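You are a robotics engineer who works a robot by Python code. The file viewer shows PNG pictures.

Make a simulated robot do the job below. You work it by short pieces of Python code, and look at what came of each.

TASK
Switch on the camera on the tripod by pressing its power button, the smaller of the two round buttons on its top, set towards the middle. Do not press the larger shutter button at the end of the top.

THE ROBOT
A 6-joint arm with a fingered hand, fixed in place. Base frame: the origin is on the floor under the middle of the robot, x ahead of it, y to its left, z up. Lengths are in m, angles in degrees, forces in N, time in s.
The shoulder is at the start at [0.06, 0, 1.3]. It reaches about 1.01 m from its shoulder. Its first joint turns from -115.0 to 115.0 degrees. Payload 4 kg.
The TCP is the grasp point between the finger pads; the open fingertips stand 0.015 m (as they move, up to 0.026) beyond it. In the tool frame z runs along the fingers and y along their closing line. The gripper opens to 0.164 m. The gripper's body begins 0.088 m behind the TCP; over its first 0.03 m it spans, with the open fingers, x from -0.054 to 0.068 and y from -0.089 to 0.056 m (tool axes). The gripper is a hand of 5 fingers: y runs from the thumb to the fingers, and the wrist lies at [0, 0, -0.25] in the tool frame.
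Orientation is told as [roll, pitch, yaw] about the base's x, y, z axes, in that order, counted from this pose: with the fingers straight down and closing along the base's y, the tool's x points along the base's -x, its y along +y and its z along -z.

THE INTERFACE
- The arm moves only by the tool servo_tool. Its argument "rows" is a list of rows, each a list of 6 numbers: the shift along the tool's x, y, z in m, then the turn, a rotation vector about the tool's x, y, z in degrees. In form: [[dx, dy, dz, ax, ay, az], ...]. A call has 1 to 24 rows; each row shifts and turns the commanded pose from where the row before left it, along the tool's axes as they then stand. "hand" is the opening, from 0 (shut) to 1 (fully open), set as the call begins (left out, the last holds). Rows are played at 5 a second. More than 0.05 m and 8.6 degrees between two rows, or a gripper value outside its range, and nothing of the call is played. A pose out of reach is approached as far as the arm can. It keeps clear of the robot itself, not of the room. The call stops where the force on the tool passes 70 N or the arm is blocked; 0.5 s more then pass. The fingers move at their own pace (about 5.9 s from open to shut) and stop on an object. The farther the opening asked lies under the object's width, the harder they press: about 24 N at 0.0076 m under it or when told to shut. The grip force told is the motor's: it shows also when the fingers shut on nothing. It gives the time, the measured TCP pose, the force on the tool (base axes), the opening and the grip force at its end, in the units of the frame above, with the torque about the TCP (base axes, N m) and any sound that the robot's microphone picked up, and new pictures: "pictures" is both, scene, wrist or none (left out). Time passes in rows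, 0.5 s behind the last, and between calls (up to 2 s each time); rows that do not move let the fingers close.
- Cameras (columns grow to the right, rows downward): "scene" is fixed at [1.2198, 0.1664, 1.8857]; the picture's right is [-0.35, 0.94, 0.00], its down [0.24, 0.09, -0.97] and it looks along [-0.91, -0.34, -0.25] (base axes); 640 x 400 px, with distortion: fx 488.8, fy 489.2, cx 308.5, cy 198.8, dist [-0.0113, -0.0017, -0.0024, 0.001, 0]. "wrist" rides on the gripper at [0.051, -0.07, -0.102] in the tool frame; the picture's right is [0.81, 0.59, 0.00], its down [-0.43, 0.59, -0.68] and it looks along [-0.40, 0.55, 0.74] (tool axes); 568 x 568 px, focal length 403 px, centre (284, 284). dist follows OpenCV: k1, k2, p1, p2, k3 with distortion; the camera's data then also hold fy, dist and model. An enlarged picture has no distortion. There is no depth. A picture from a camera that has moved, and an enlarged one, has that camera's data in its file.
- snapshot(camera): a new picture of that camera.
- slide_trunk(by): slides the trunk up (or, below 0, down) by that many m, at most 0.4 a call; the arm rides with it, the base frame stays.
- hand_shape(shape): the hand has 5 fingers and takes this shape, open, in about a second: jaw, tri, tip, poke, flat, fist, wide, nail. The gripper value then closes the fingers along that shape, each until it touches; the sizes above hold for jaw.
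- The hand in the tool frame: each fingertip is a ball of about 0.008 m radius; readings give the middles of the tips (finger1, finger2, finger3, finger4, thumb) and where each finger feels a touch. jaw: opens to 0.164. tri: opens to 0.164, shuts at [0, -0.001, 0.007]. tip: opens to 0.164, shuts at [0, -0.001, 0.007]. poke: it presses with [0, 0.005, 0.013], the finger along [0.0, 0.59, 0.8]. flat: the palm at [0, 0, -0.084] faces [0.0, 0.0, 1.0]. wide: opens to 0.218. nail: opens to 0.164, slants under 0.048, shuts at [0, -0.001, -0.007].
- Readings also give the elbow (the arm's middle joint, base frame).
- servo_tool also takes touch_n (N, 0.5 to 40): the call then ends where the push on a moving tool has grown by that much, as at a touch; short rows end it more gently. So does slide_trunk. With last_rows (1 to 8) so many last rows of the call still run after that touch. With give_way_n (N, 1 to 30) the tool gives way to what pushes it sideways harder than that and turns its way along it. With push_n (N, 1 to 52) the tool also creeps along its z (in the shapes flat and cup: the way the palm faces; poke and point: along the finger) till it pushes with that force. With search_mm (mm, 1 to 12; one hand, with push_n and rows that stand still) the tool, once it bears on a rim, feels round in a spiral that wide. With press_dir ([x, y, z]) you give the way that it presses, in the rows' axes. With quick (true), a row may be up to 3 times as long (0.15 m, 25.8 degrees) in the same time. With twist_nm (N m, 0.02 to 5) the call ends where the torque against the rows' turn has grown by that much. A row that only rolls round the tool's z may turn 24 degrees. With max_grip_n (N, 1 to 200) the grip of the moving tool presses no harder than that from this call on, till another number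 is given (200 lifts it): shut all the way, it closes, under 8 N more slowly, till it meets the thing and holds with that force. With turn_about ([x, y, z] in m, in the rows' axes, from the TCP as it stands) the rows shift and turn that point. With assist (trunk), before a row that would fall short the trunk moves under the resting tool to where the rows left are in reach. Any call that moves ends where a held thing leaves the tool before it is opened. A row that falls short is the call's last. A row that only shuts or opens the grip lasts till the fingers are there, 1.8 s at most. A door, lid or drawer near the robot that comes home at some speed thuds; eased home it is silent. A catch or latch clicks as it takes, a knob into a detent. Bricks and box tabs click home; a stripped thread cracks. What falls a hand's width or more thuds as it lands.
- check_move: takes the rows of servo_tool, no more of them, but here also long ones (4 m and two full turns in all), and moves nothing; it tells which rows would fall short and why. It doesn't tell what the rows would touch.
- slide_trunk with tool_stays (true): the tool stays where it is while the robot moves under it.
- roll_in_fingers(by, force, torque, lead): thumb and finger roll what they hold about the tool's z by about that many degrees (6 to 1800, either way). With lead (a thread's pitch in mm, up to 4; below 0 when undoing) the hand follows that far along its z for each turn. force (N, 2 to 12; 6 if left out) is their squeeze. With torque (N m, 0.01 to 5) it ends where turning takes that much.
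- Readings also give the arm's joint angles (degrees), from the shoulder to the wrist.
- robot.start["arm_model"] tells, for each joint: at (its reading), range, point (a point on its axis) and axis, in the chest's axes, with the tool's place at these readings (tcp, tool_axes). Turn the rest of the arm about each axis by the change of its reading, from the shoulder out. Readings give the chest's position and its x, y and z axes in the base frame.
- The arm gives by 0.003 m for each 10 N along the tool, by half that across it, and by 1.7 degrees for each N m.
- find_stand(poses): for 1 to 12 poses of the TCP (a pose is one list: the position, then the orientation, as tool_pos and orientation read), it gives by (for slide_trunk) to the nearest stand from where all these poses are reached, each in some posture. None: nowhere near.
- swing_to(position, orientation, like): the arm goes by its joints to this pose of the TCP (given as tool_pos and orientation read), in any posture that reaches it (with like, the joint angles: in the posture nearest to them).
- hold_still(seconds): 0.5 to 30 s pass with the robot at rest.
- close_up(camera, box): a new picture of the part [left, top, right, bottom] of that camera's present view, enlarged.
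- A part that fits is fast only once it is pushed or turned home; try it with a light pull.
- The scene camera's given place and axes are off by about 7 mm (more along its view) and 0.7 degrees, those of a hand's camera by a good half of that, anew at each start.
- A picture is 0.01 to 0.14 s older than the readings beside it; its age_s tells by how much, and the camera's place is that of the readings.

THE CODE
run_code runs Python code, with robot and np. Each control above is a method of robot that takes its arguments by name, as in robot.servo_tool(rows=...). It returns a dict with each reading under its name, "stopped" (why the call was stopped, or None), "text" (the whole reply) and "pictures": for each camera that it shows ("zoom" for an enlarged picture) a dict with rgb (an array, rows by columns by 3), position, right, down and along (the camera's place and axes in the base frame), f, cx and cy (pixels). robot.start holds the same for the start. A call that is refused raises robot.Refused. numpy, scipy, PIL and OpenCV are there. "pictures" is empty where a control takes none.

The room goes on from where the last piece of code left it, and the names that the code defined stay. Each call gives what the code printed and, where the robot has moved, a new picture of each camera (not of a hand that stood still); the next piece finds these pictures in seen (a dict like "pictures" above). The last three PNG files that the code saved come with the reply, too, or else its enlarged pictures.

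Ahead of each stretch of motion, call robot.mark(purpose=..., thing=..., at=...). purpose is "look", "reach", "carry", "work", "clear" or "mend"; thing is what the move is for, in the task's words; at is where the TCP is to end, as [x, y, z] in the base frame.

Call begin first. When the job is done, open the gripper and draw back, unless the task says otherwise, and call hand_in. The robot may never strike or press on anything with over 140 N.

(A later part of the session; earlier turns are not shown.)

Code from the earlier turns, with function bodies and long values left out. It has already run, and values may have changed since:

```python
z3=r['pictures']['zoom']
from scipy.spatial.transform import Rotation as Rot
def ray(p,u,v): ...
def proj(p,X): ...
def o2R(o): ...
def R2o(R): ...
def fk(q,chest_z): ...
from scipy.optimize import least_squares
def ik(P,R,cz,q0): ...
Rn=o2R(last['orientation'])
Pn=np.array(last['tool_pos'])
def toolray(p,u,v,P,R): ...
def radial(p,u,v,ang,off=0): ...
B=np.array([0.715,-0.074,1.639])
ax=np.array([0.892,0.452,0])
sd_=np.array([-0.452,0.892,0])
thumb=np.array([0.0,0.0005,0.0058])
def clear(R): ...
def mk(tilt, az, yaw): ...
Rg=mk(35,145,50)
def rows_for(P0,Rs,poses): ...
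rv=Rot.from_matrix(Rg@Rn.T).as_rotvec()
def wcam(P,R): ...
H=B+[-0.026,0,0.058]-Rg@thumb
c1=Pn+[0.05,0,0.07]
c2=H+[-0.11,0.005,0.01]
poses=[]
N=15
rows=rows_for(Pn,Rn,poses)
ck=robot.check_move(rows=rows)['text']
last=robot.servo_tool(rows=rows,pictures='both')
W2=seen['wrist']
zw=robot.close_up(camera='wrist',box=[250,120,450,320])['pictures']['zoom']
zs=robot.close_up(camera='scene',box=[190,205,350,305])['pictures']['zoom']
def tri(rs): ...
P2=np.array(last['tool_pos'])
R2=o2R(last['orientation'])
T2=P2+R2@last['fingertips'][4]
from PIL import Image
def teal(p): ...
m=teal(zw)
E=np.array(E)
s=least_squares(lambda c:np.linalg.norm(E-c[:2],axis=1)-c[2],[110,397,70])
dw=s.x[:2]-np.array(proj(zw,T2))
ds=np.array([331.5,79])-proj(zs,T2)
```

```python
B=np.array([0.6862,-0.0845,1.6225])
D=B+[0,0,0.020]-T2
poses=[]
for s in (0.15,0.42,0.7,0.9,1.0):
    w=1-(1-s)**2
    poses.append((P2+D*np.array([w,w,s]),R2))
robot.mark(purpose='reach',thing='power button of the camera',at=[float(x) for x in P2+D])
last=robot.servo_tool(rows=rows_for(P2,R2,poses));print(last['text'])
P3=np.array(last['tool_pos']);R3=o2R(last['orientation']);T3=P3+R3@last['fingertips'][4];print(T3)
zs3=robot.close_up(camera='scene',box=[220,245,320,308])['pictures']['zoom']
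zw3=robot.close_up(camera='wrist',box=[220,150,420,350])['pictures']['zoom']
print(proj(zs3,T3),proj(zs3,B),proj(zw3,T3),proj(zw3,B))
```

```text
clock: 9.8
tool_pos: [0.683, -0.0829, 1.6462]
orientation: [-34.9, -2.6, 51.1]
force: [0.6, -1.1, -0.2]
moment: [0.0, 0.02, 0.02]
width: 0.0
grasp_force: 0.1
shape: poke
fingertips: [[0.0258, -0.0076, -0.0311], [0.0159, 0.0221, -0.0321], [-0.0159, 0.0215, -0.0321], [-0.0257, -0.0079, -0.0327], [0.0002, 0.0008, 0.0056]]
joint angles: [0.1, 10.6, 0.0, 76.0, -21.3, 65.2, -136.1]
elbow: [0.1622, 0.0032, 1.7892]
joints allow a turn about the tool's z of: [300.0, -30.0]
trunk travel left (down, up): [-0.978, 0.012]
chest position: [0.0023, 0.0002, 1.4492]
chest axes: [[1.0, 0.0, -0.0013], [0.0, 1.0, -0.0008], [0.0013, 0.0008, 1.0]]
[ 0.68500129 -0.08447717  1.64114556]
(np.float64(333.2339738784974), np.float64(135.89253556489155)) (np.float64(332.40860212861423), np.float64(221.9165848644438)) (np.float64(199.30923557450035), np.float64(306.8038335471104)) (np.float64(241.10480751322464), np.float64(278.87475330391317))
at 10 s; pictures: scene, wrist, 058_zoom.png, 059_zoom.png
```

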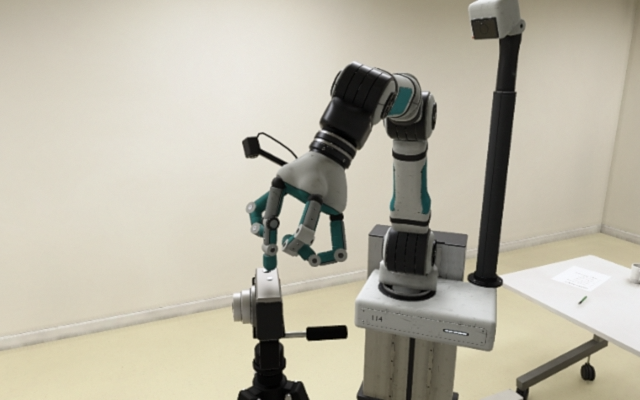

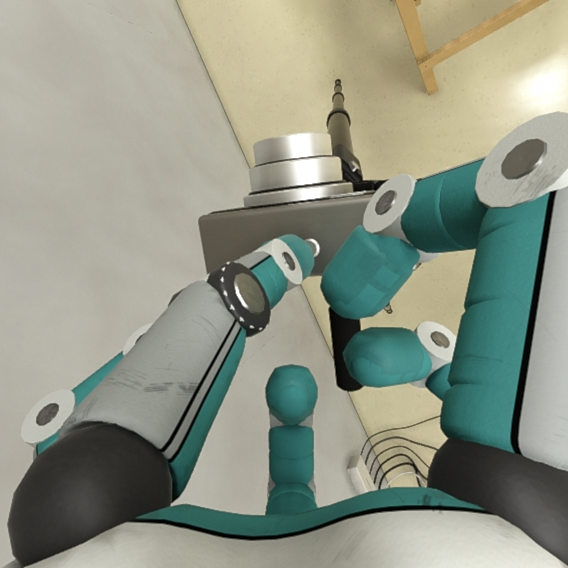

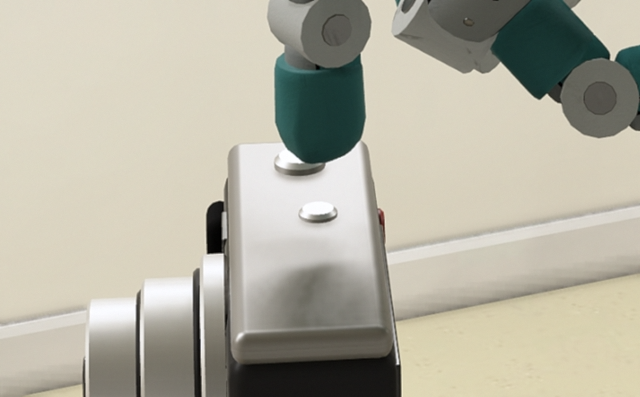

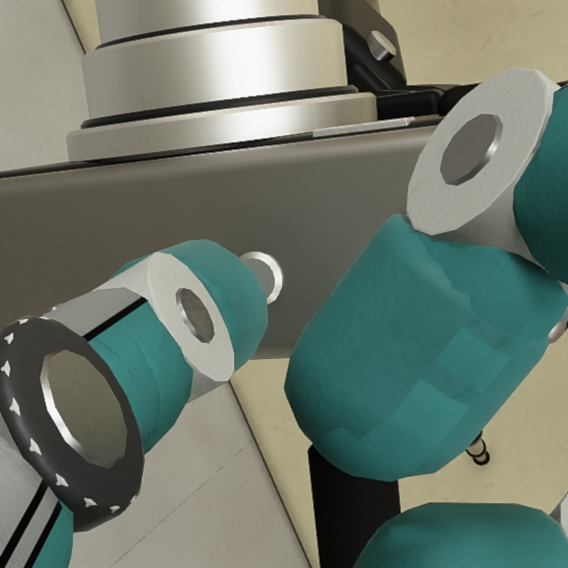

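```python
Tc=np.array([(T2-zw['position'])@zw[k] for k in ('right','down','along')])
def thumb_from(p): return p['position']+Tc[0]*p['right']+Tc[1]*p['down']+Tc[2]*p['along']
print(thumb_from(zw3),thumb_from(seen['wrist']),T3)
T3=thumb_from(seen['wrist'])
print(proj(zs3,T3))
rs=[ray(zw3,*(np.array([255,278])-dw)),ray(zs,*(np.array([318.5,290])-ds))]
print(tri(rs)); print(tri(rs+[ray(zw,*(np.array([294,291])-dw*.85))]))
r=robot.close_up(camera='scene',box=[215,255,355,343]);before_s=r['pictures']['zoom'];print(r['text'])
before_w=robot.close_up(camera='wrist',box=[180,100,460,380])['pictures']['zoom']
zs3=robot.close_up(camera='scene',box=[220,245,320,308])['pictures']['zoom']
```

```text
[ 0.68679603 -0.08268146  1.642279  ] [ 0.68679603 -0.08268146  1.642279  ] [ 0.68500129 -0.08447717  1.64114556]
(np.float64(337.44145627098806), np.float64(135.10328190078195))
(array([ 0.68639823, -0.0843189 ,  1.62264926]), [0.00017504210421352638, 0.00017504210421351334])
(array([ 0.68630857, -0.08435448,  1.62261919]), [0.00019545400212266342, 0.00018288477765114982, 0.00010315163194243081])
4.48 times; it has an f, cx and cy of its own
at 10 s; pictures: 061_zoom.png, 062_zoom.png, 063_zoom.png
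```

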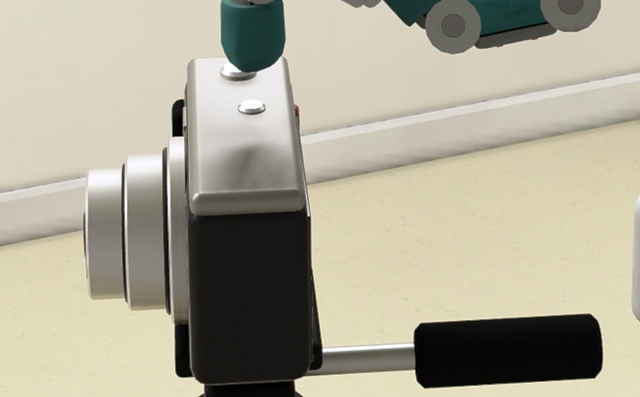

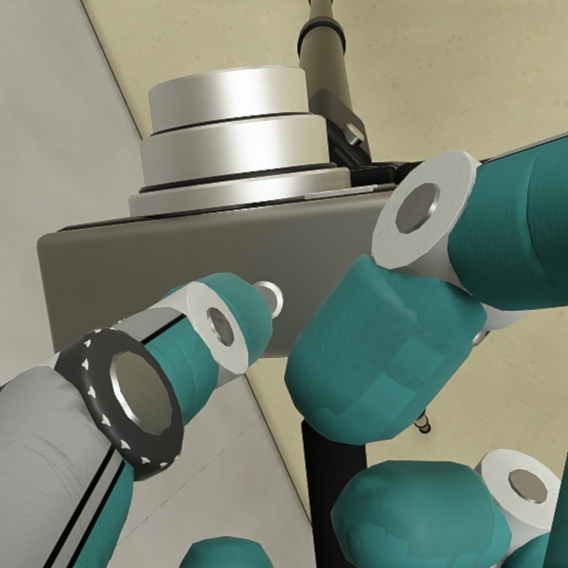

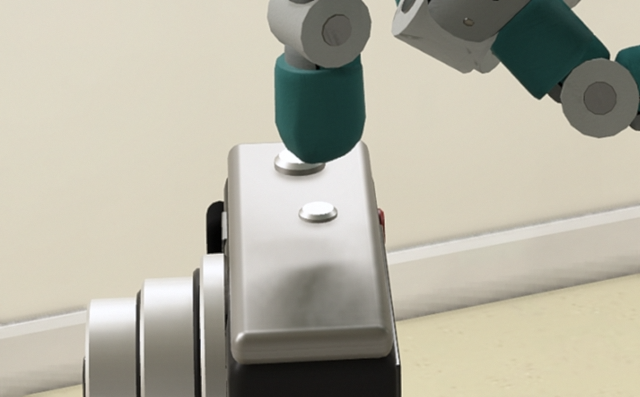

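```python
steps=[[-0.0002,-0.0005,-0.003],[-0.0001,-0.0005,-0.003],[0,0,-0.003],[0,0,-0.0015]]+[[0,0,-0.0008]]*10
rows=[[float(x) for x in R3.T@np.array(s)]+[0,0,0] for s in steps]
robot.mark(purpose='work',thing='power button of the camera',at=[0.6843,-0.0828,1.634])
last=robot.servo_tool(rows=rows,touch_n=4);print(last['stopped']);print(last['text'])
P4=np.array(last['tool_pos']);R4=o2R(last['orientation']);print(P4+R4@last['fingertips'][4])
a=robot.close_up(camera='scene',box=[220,245,320,308])
a=robot.close_up(camera='wrist',box=[180,100,460,380])
```

```text
stopped in row 13: the force on the tool changed by as much as was asked; the commanded pose now lies on the row's line, as far along as the tool got
clock: 12.8
tool_pos: [0.6837, -0.0821, 1.6324]
orientation: [-34.9, -2.7, 51.0]
force: [0.1, 0.3, 2.3]
moment: [0.01, 0.0, 0.0]
width: 0.0
grasp_force: 0.1
shape: poke
fingertips: [[0.0258, -0.0076, -0.0311], [0.0159, 0.0221, -0.0321], [-0.0159, 0.0215, -0.0321], [-0.0257, -0.0079, -0.0327], [-0.0005, -0.0003, 0.007]]
touch: [-, -, -, -, [0.0007, 0.0045, 0.0122]]
joint angles: [0.2, 10.3, 0.0, 78.2, -21.6, 63.3, -135.4]
elbow: [0.1611, -0.0011, 1.789]
joints allow a turn about the tool's z of: [300.0, -30.0]
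trunk travel left (down, up): [-0.978, 0.012]
chest position: [0.0021, 0.0003, 1.4492]
chest axes: [[1.0, 0.0, -0.0011], [0.0, 1.0, -0.0008], [0.0011, 0.0008, 1.0]]
heard: click
stopped in row 13: the force on the tool changed by as much as was asked; the commanded pose now lies on the row's line, as far along as the tool got
[ 0.68748312 -0.08418325  1.62686032]
at 13 s; pictures: scene, wrist, 065_zoom.png, 066_zoom.png
```

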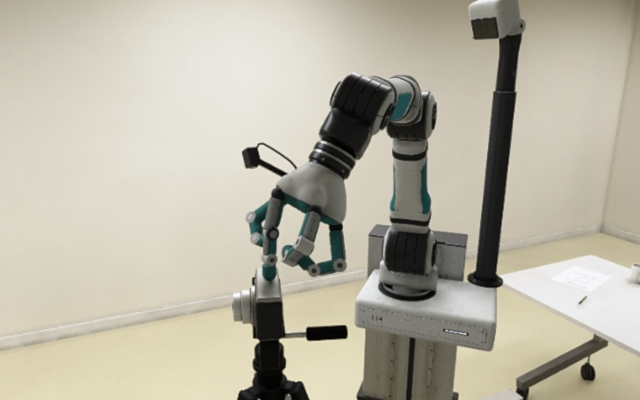

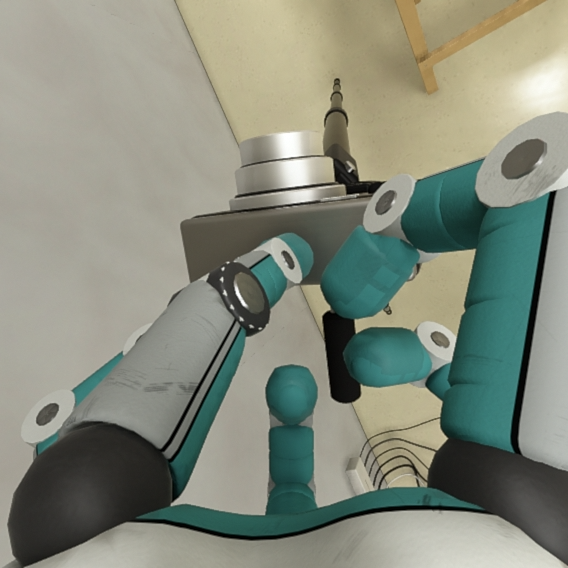

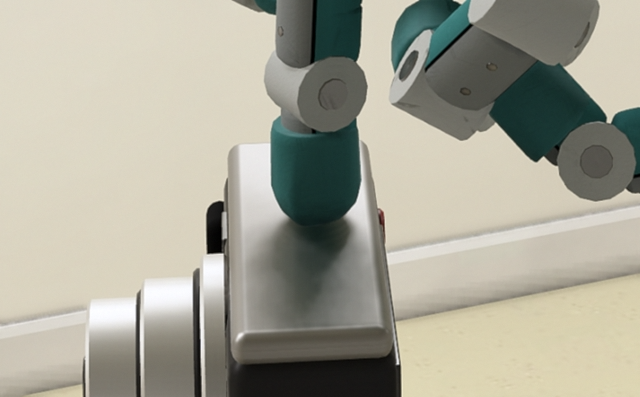

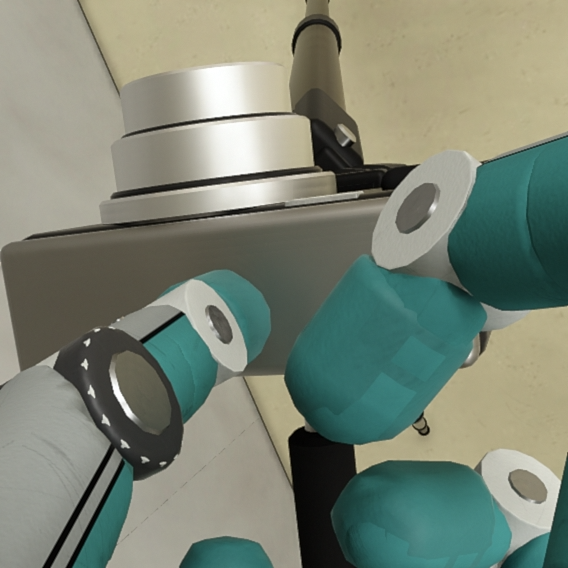

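```python
steps=[[0,0,0.006],[0,0,0.014],[0,0,0.018],[0,0,0.012]]
rows=[[float(x) for x in R3.T@np.array(s)]+[0,0,0] for s in steps]
robot.mark(purpose='clear',thing='power button of the camera',at=[0.684,-0.082,1.683])
last=robot.servo_tool(rows=rows);print(last['text'])
after_s=robot.close_up(camera='scene',box=[215,255,355,343])['pictures']['zoom']
Image.fromarray(np.vstack([before_s['rgb'],after_s['rgb']])).save('cmp.png')
a=robot.close_up(camera='scene',box=[220,245,320,308])['pictures']['zoom']
Image.fromarray(np.vstack([zs3['rgb'],a['rgb']])).save('cmp2.png')
a=robot.close_up(camera='wrist',box=[220,100,460,340])['pictures']['zoom'];Image.fromarray(a['rgb']).save('w.png')
```

```text
clock: 14.4
tool_pos: [0.6838, -0.0823, 1.6831]
orientation: [-34.9, -2.7, 51.0]
force: [-0.2, -1.3, 0.9]
moment: [0.0, -0.01, 0.04]
width: 0.0
grasp_force: 0.0
shape: poke
fingertips: [[0.0258, -0.0076, -0.0311], [0.0159, 0.0221, -0.0321], [-0.0159, 0.0215, -0.0321], [-0.0257, -0.0079, -0.0327], [-0.0003, -0.0007, 0.0063]]
joint angles: [0.2, 12.0, 0.0, 68.9, -20.4, 70.4, -138.4]
elbow: [0.1717, -0.0018, 1.7869]
joints allow a turn about the tool's z of: [310.0, -30.0]
trunk travel left (down, up): [-0.978, 0.012]
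chest position: [0.0024, 0.0003, 1.4492]
chest axes: [[1.0, 0.0, -0.0013], [0.0, 1.0, -0.0008], [0.0013, 0.0008, 1.0]]
at 14 s; pictures: scene, wrist, cmp.png, cmp2.png, w.png
```

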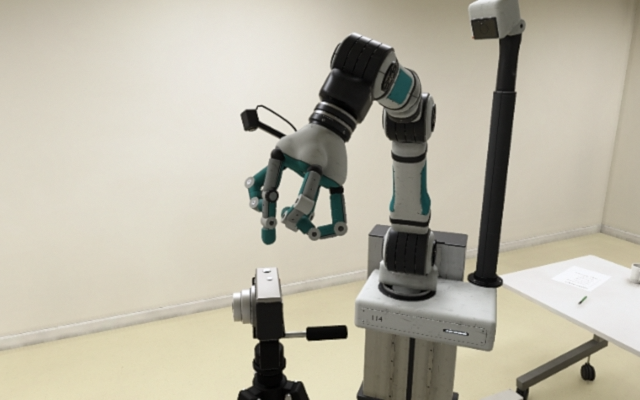

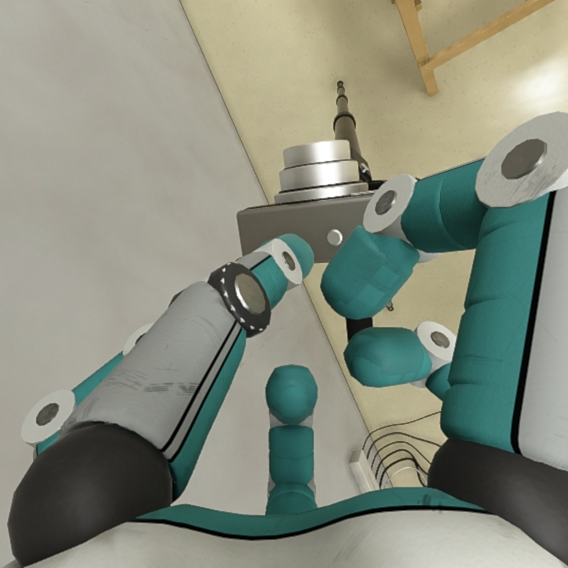

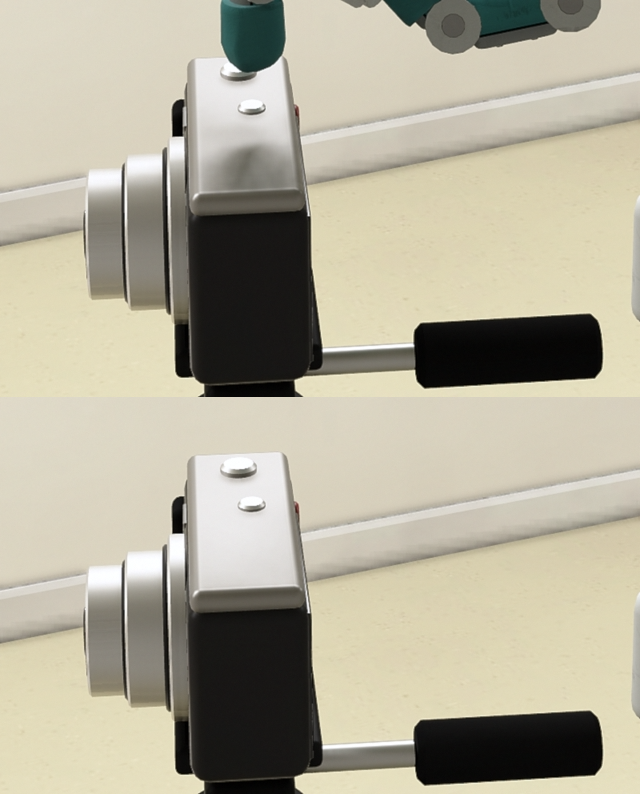

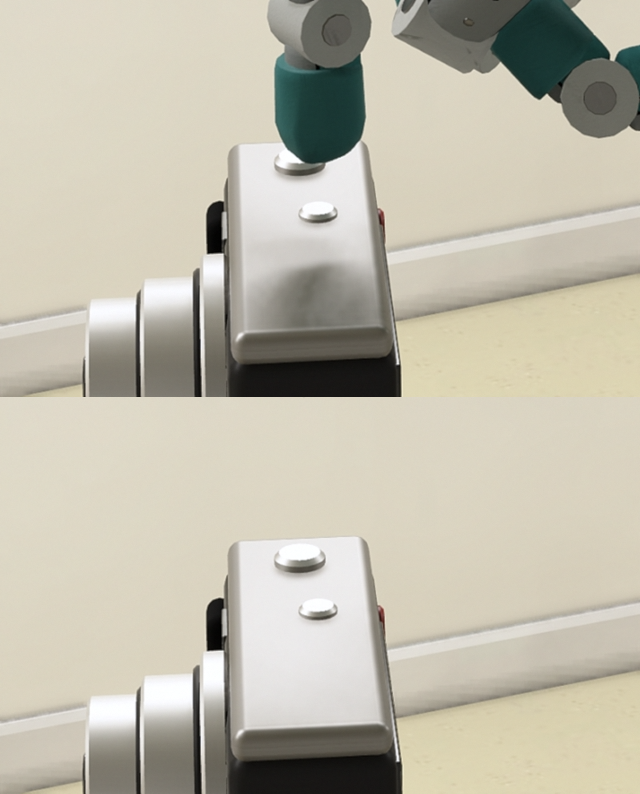

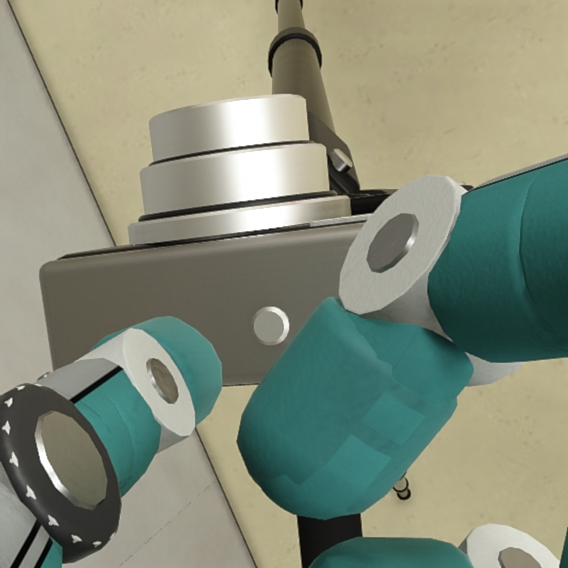

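```python
A_=before_s['rgb'][60:390,280:340];B_=after_s['rgb'][60:390,280:340]
Dd=np.clip(np.abs(A_.astype(int)-B_)*5,0,255).astype(np.uint8)
Image.fromarray(np.hstack([A_,B_,Dd])).resize((180*4,330*3),Image.LANCZOS).save('d.png')
P5=np.array(last['tool_pos']);R5=o2R(last['orientation'])
back=np.array([0.692,-0.066,1.59])
for dP,dy in [([-0.11,0.07,0],0),([-0.13,0.09,0],-20),([-0.14,0.08,-0.02],-20),([-0.14,0.10,-0.03],-25)]:
    R=Rot.from_euler('z',dy,degrees=True).as_matrix()@R5;P=P5+dP;c=wcam(P,R);v=c['position']-back
    print(dP,dy,[np.round(proj(c,back+ax*s)) for s in(-.05,0,.05)],np.degrees(np.arcsin(v@sd_/np.linalg.norm(v))),ik(P,R,1.449,np.array(last['joint angles']))[0].round(0))
```

```text
[-0.11, 0.07, 0] 0 [array([273.,  43.]), array([193.,  66.]), array([125.,  85.])] 17.389630619683345 [ -10.   -5.   -0.   89.  -25.   72. -127.]
[-0.13, 0.09, 0] -20 [array([191.,  55.]), array([133., 105.]), array([ 83., 146.])] 25.68841040223737 [ -17.   -1.   -0.   84.  -33.   85. -104.]
[-0.14, 0.08, -0.02] -20 [array([155.,  68.]), array([ 97., 119.]), array([ 48., 161.])] 25.586445899287895 [ -16.   -4.   -0.   90.  -33.   82. -103.]
[-0.14, 0.1, -0.03] -25 [array([126.,  43.]), array([ 72., 104.]), array([ 28., 155.])] 31.008770166547713 [-19.  -1.  -0.  89. -34.  86. -96.]
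at 14 s; pictures: d.png
```

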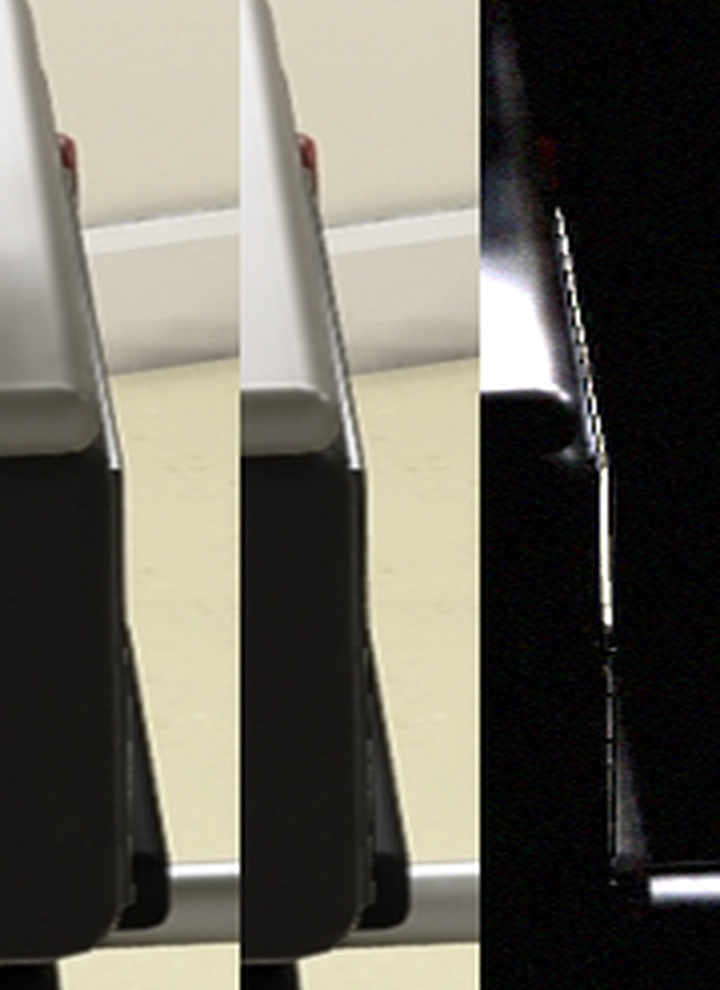

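```python
dP=np.array([-0.13,0.07,0.0]);poses=[];N=8
for i in range(1,N+1):
    u=i/N;s=0.4*u+0.6*(3*u*u-2*u**3)
    poses.append((P5+dP*s,Rot.from_euler('z',-8*s,degrees=True).as_matrix()@R5))
rows=rows_for(P5,R5,poses)
ck=robot.check_move(rows=rows)['text'];print(ck);assert 'every row is in reach' in ck
robot.mark(purpose='clear',thing='camera on the tripod',at=[float(x) for x in P5+dP])
last=robot.servo_tool(rows=rows,hand=1);print(last['text'])
a=robot.close_up(camera='wrist',box=[30,0,290,260])
a=robot.close_up(camera='scene',box=[200,190,440,340])
```

```text
every row is in reach
fingertips at the last pose, as now bent (base frame): [[0.525, -0.023, 1.712], [0.516, 0.002, 1.696], [0.54, 0.024, 1.697], [0.562, 0.012, 1.715], [0.556, -0.015, 1.678]]
clock: 16.6
tool_pos: [0.5537, -0.0126, 1.6844]
orientation: [-34.7, -2.9, 43.1]
force: [0.3, 0.7, 0.6]
moment: [0.01, 0.0, 0.05]
width: 0.0
grasp_force: 0.1
shape: poke
fingertips: [[0.0258, -0.0076, -0.0311], [0.0159, 0.0221, -0.0321], [-0.0159, 0.0215, -0.0321], [-0.0257, -0.0079, -0.0327], [-0.0003, -0.0007, 0.0063]]
joint angles: [-11.9, -6.6, 0.0, 89.9, -28.5, 76.4, -118.4]
elbow: [0.0575, 0.0012, 1.805]
joints allow a turn about the tool's z of: [290.0, -50.0]
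trunk travel left (down, up): [-0.978, 0.012]
chest position: [0.0021, 0.0013, 1.4488]
chest axes: [[1.0, 0.0, -0.0008], [0.0, 1.0, -0.001], [0.0008, 0.001, 1.0]]
at 17 s; pictures: scene, wrist, 075_zoom.png, 076_zoom.png
```

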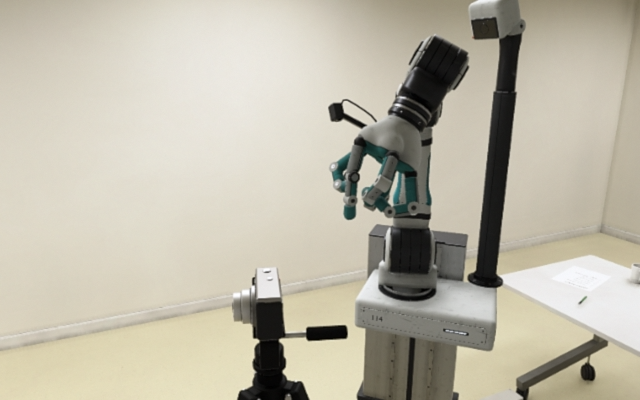

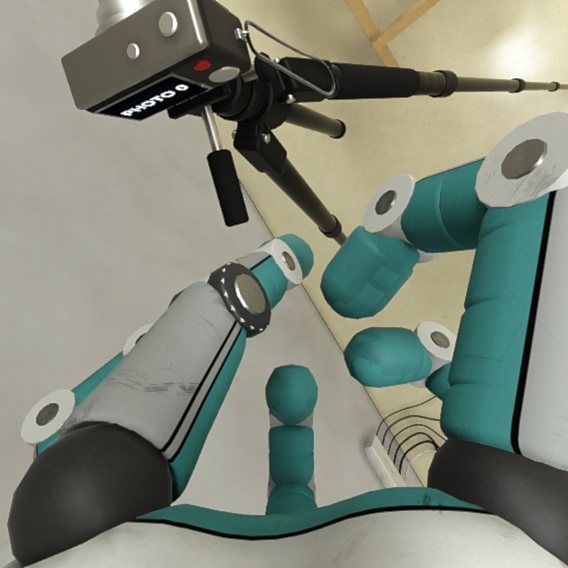

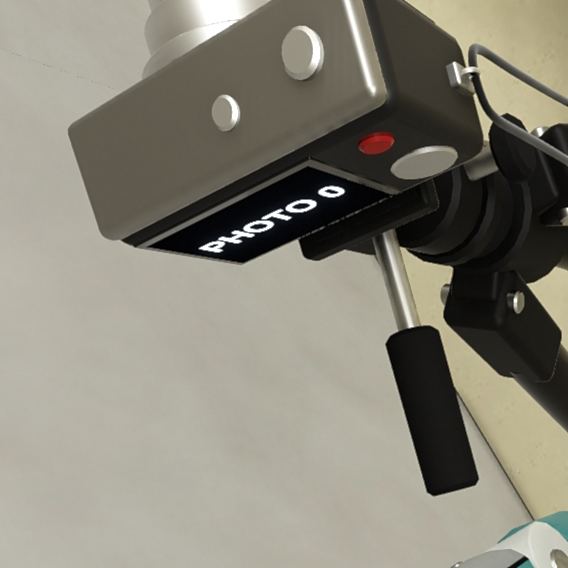

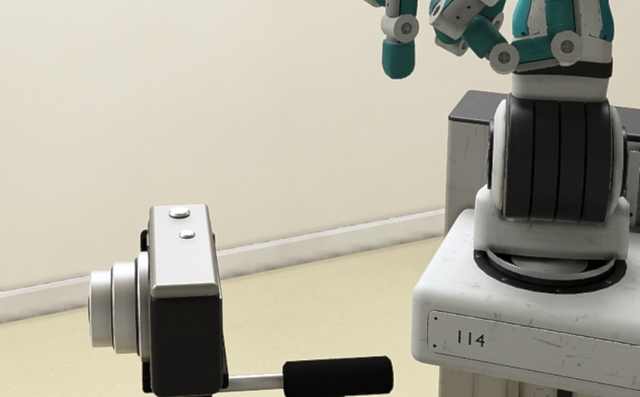

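```python
robot.mark(purpose='clear',thing='camera on the tripod',at=last['tool_pos'] if isinstance(last['tool_pos'],list) else [float(x) for x in last['tool_pos']])
last=robot.hand_shape(shape='jaw');print(last['text'])
a=robot.close_up(camera='wrist',box=[30,0,290,260])
```

```text
clock: 17.5
tool_pos: [0.5532, -0.0126, 1.6848]
orientation: [-34.7, -2.9, 43.1]
force: [0.7, 0.0, 0.7]
moment: [0.02, -0.02, 0.0]
width: 0.1589
grasp_force: 0.1
shape: jaw
fingertips: [[0.0858, -0.0267, 0.0074], [0.0517, 0.072, 0.0074], [-0.0517, 0.0708, 0.0074], [-0.0841, -0.0263, 0.0066], [0.0004, -0.0848, 0.009]]
joint angles: [-11.9, -6.6, 0.0, 89.9, -28.5, 76.5, -118.4]
elbow: [0.0575, 0.0012, 1.805]
trunk travel left (down, up): [-0.978, 0.012]
chest position: [0.0018, 0.0013, 1.4488]
chest axes: [[1.0, 0.0, -0.0006], [0.0, 1.0, -0.001], [0.0006, 0.001, 1.0]]
at 18 s; pictures: scene, wrist, 079_zoom.png
```

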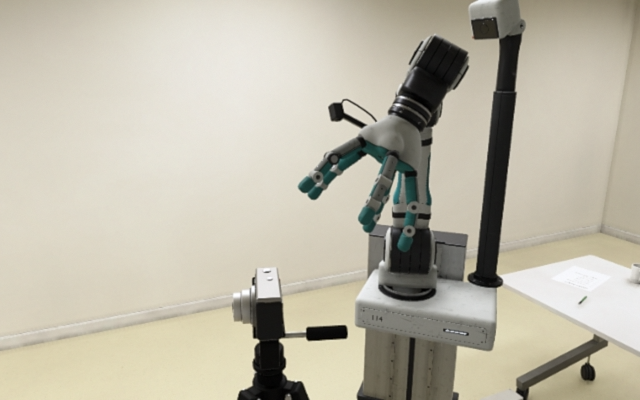

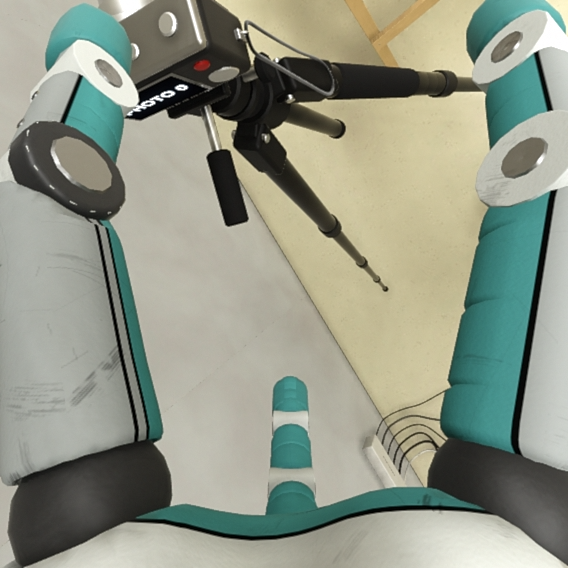

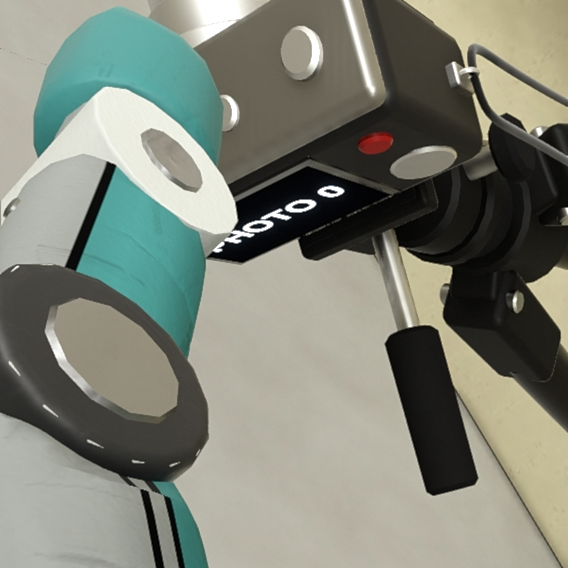

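Request:
hand_in()

```text
Handed in.
```

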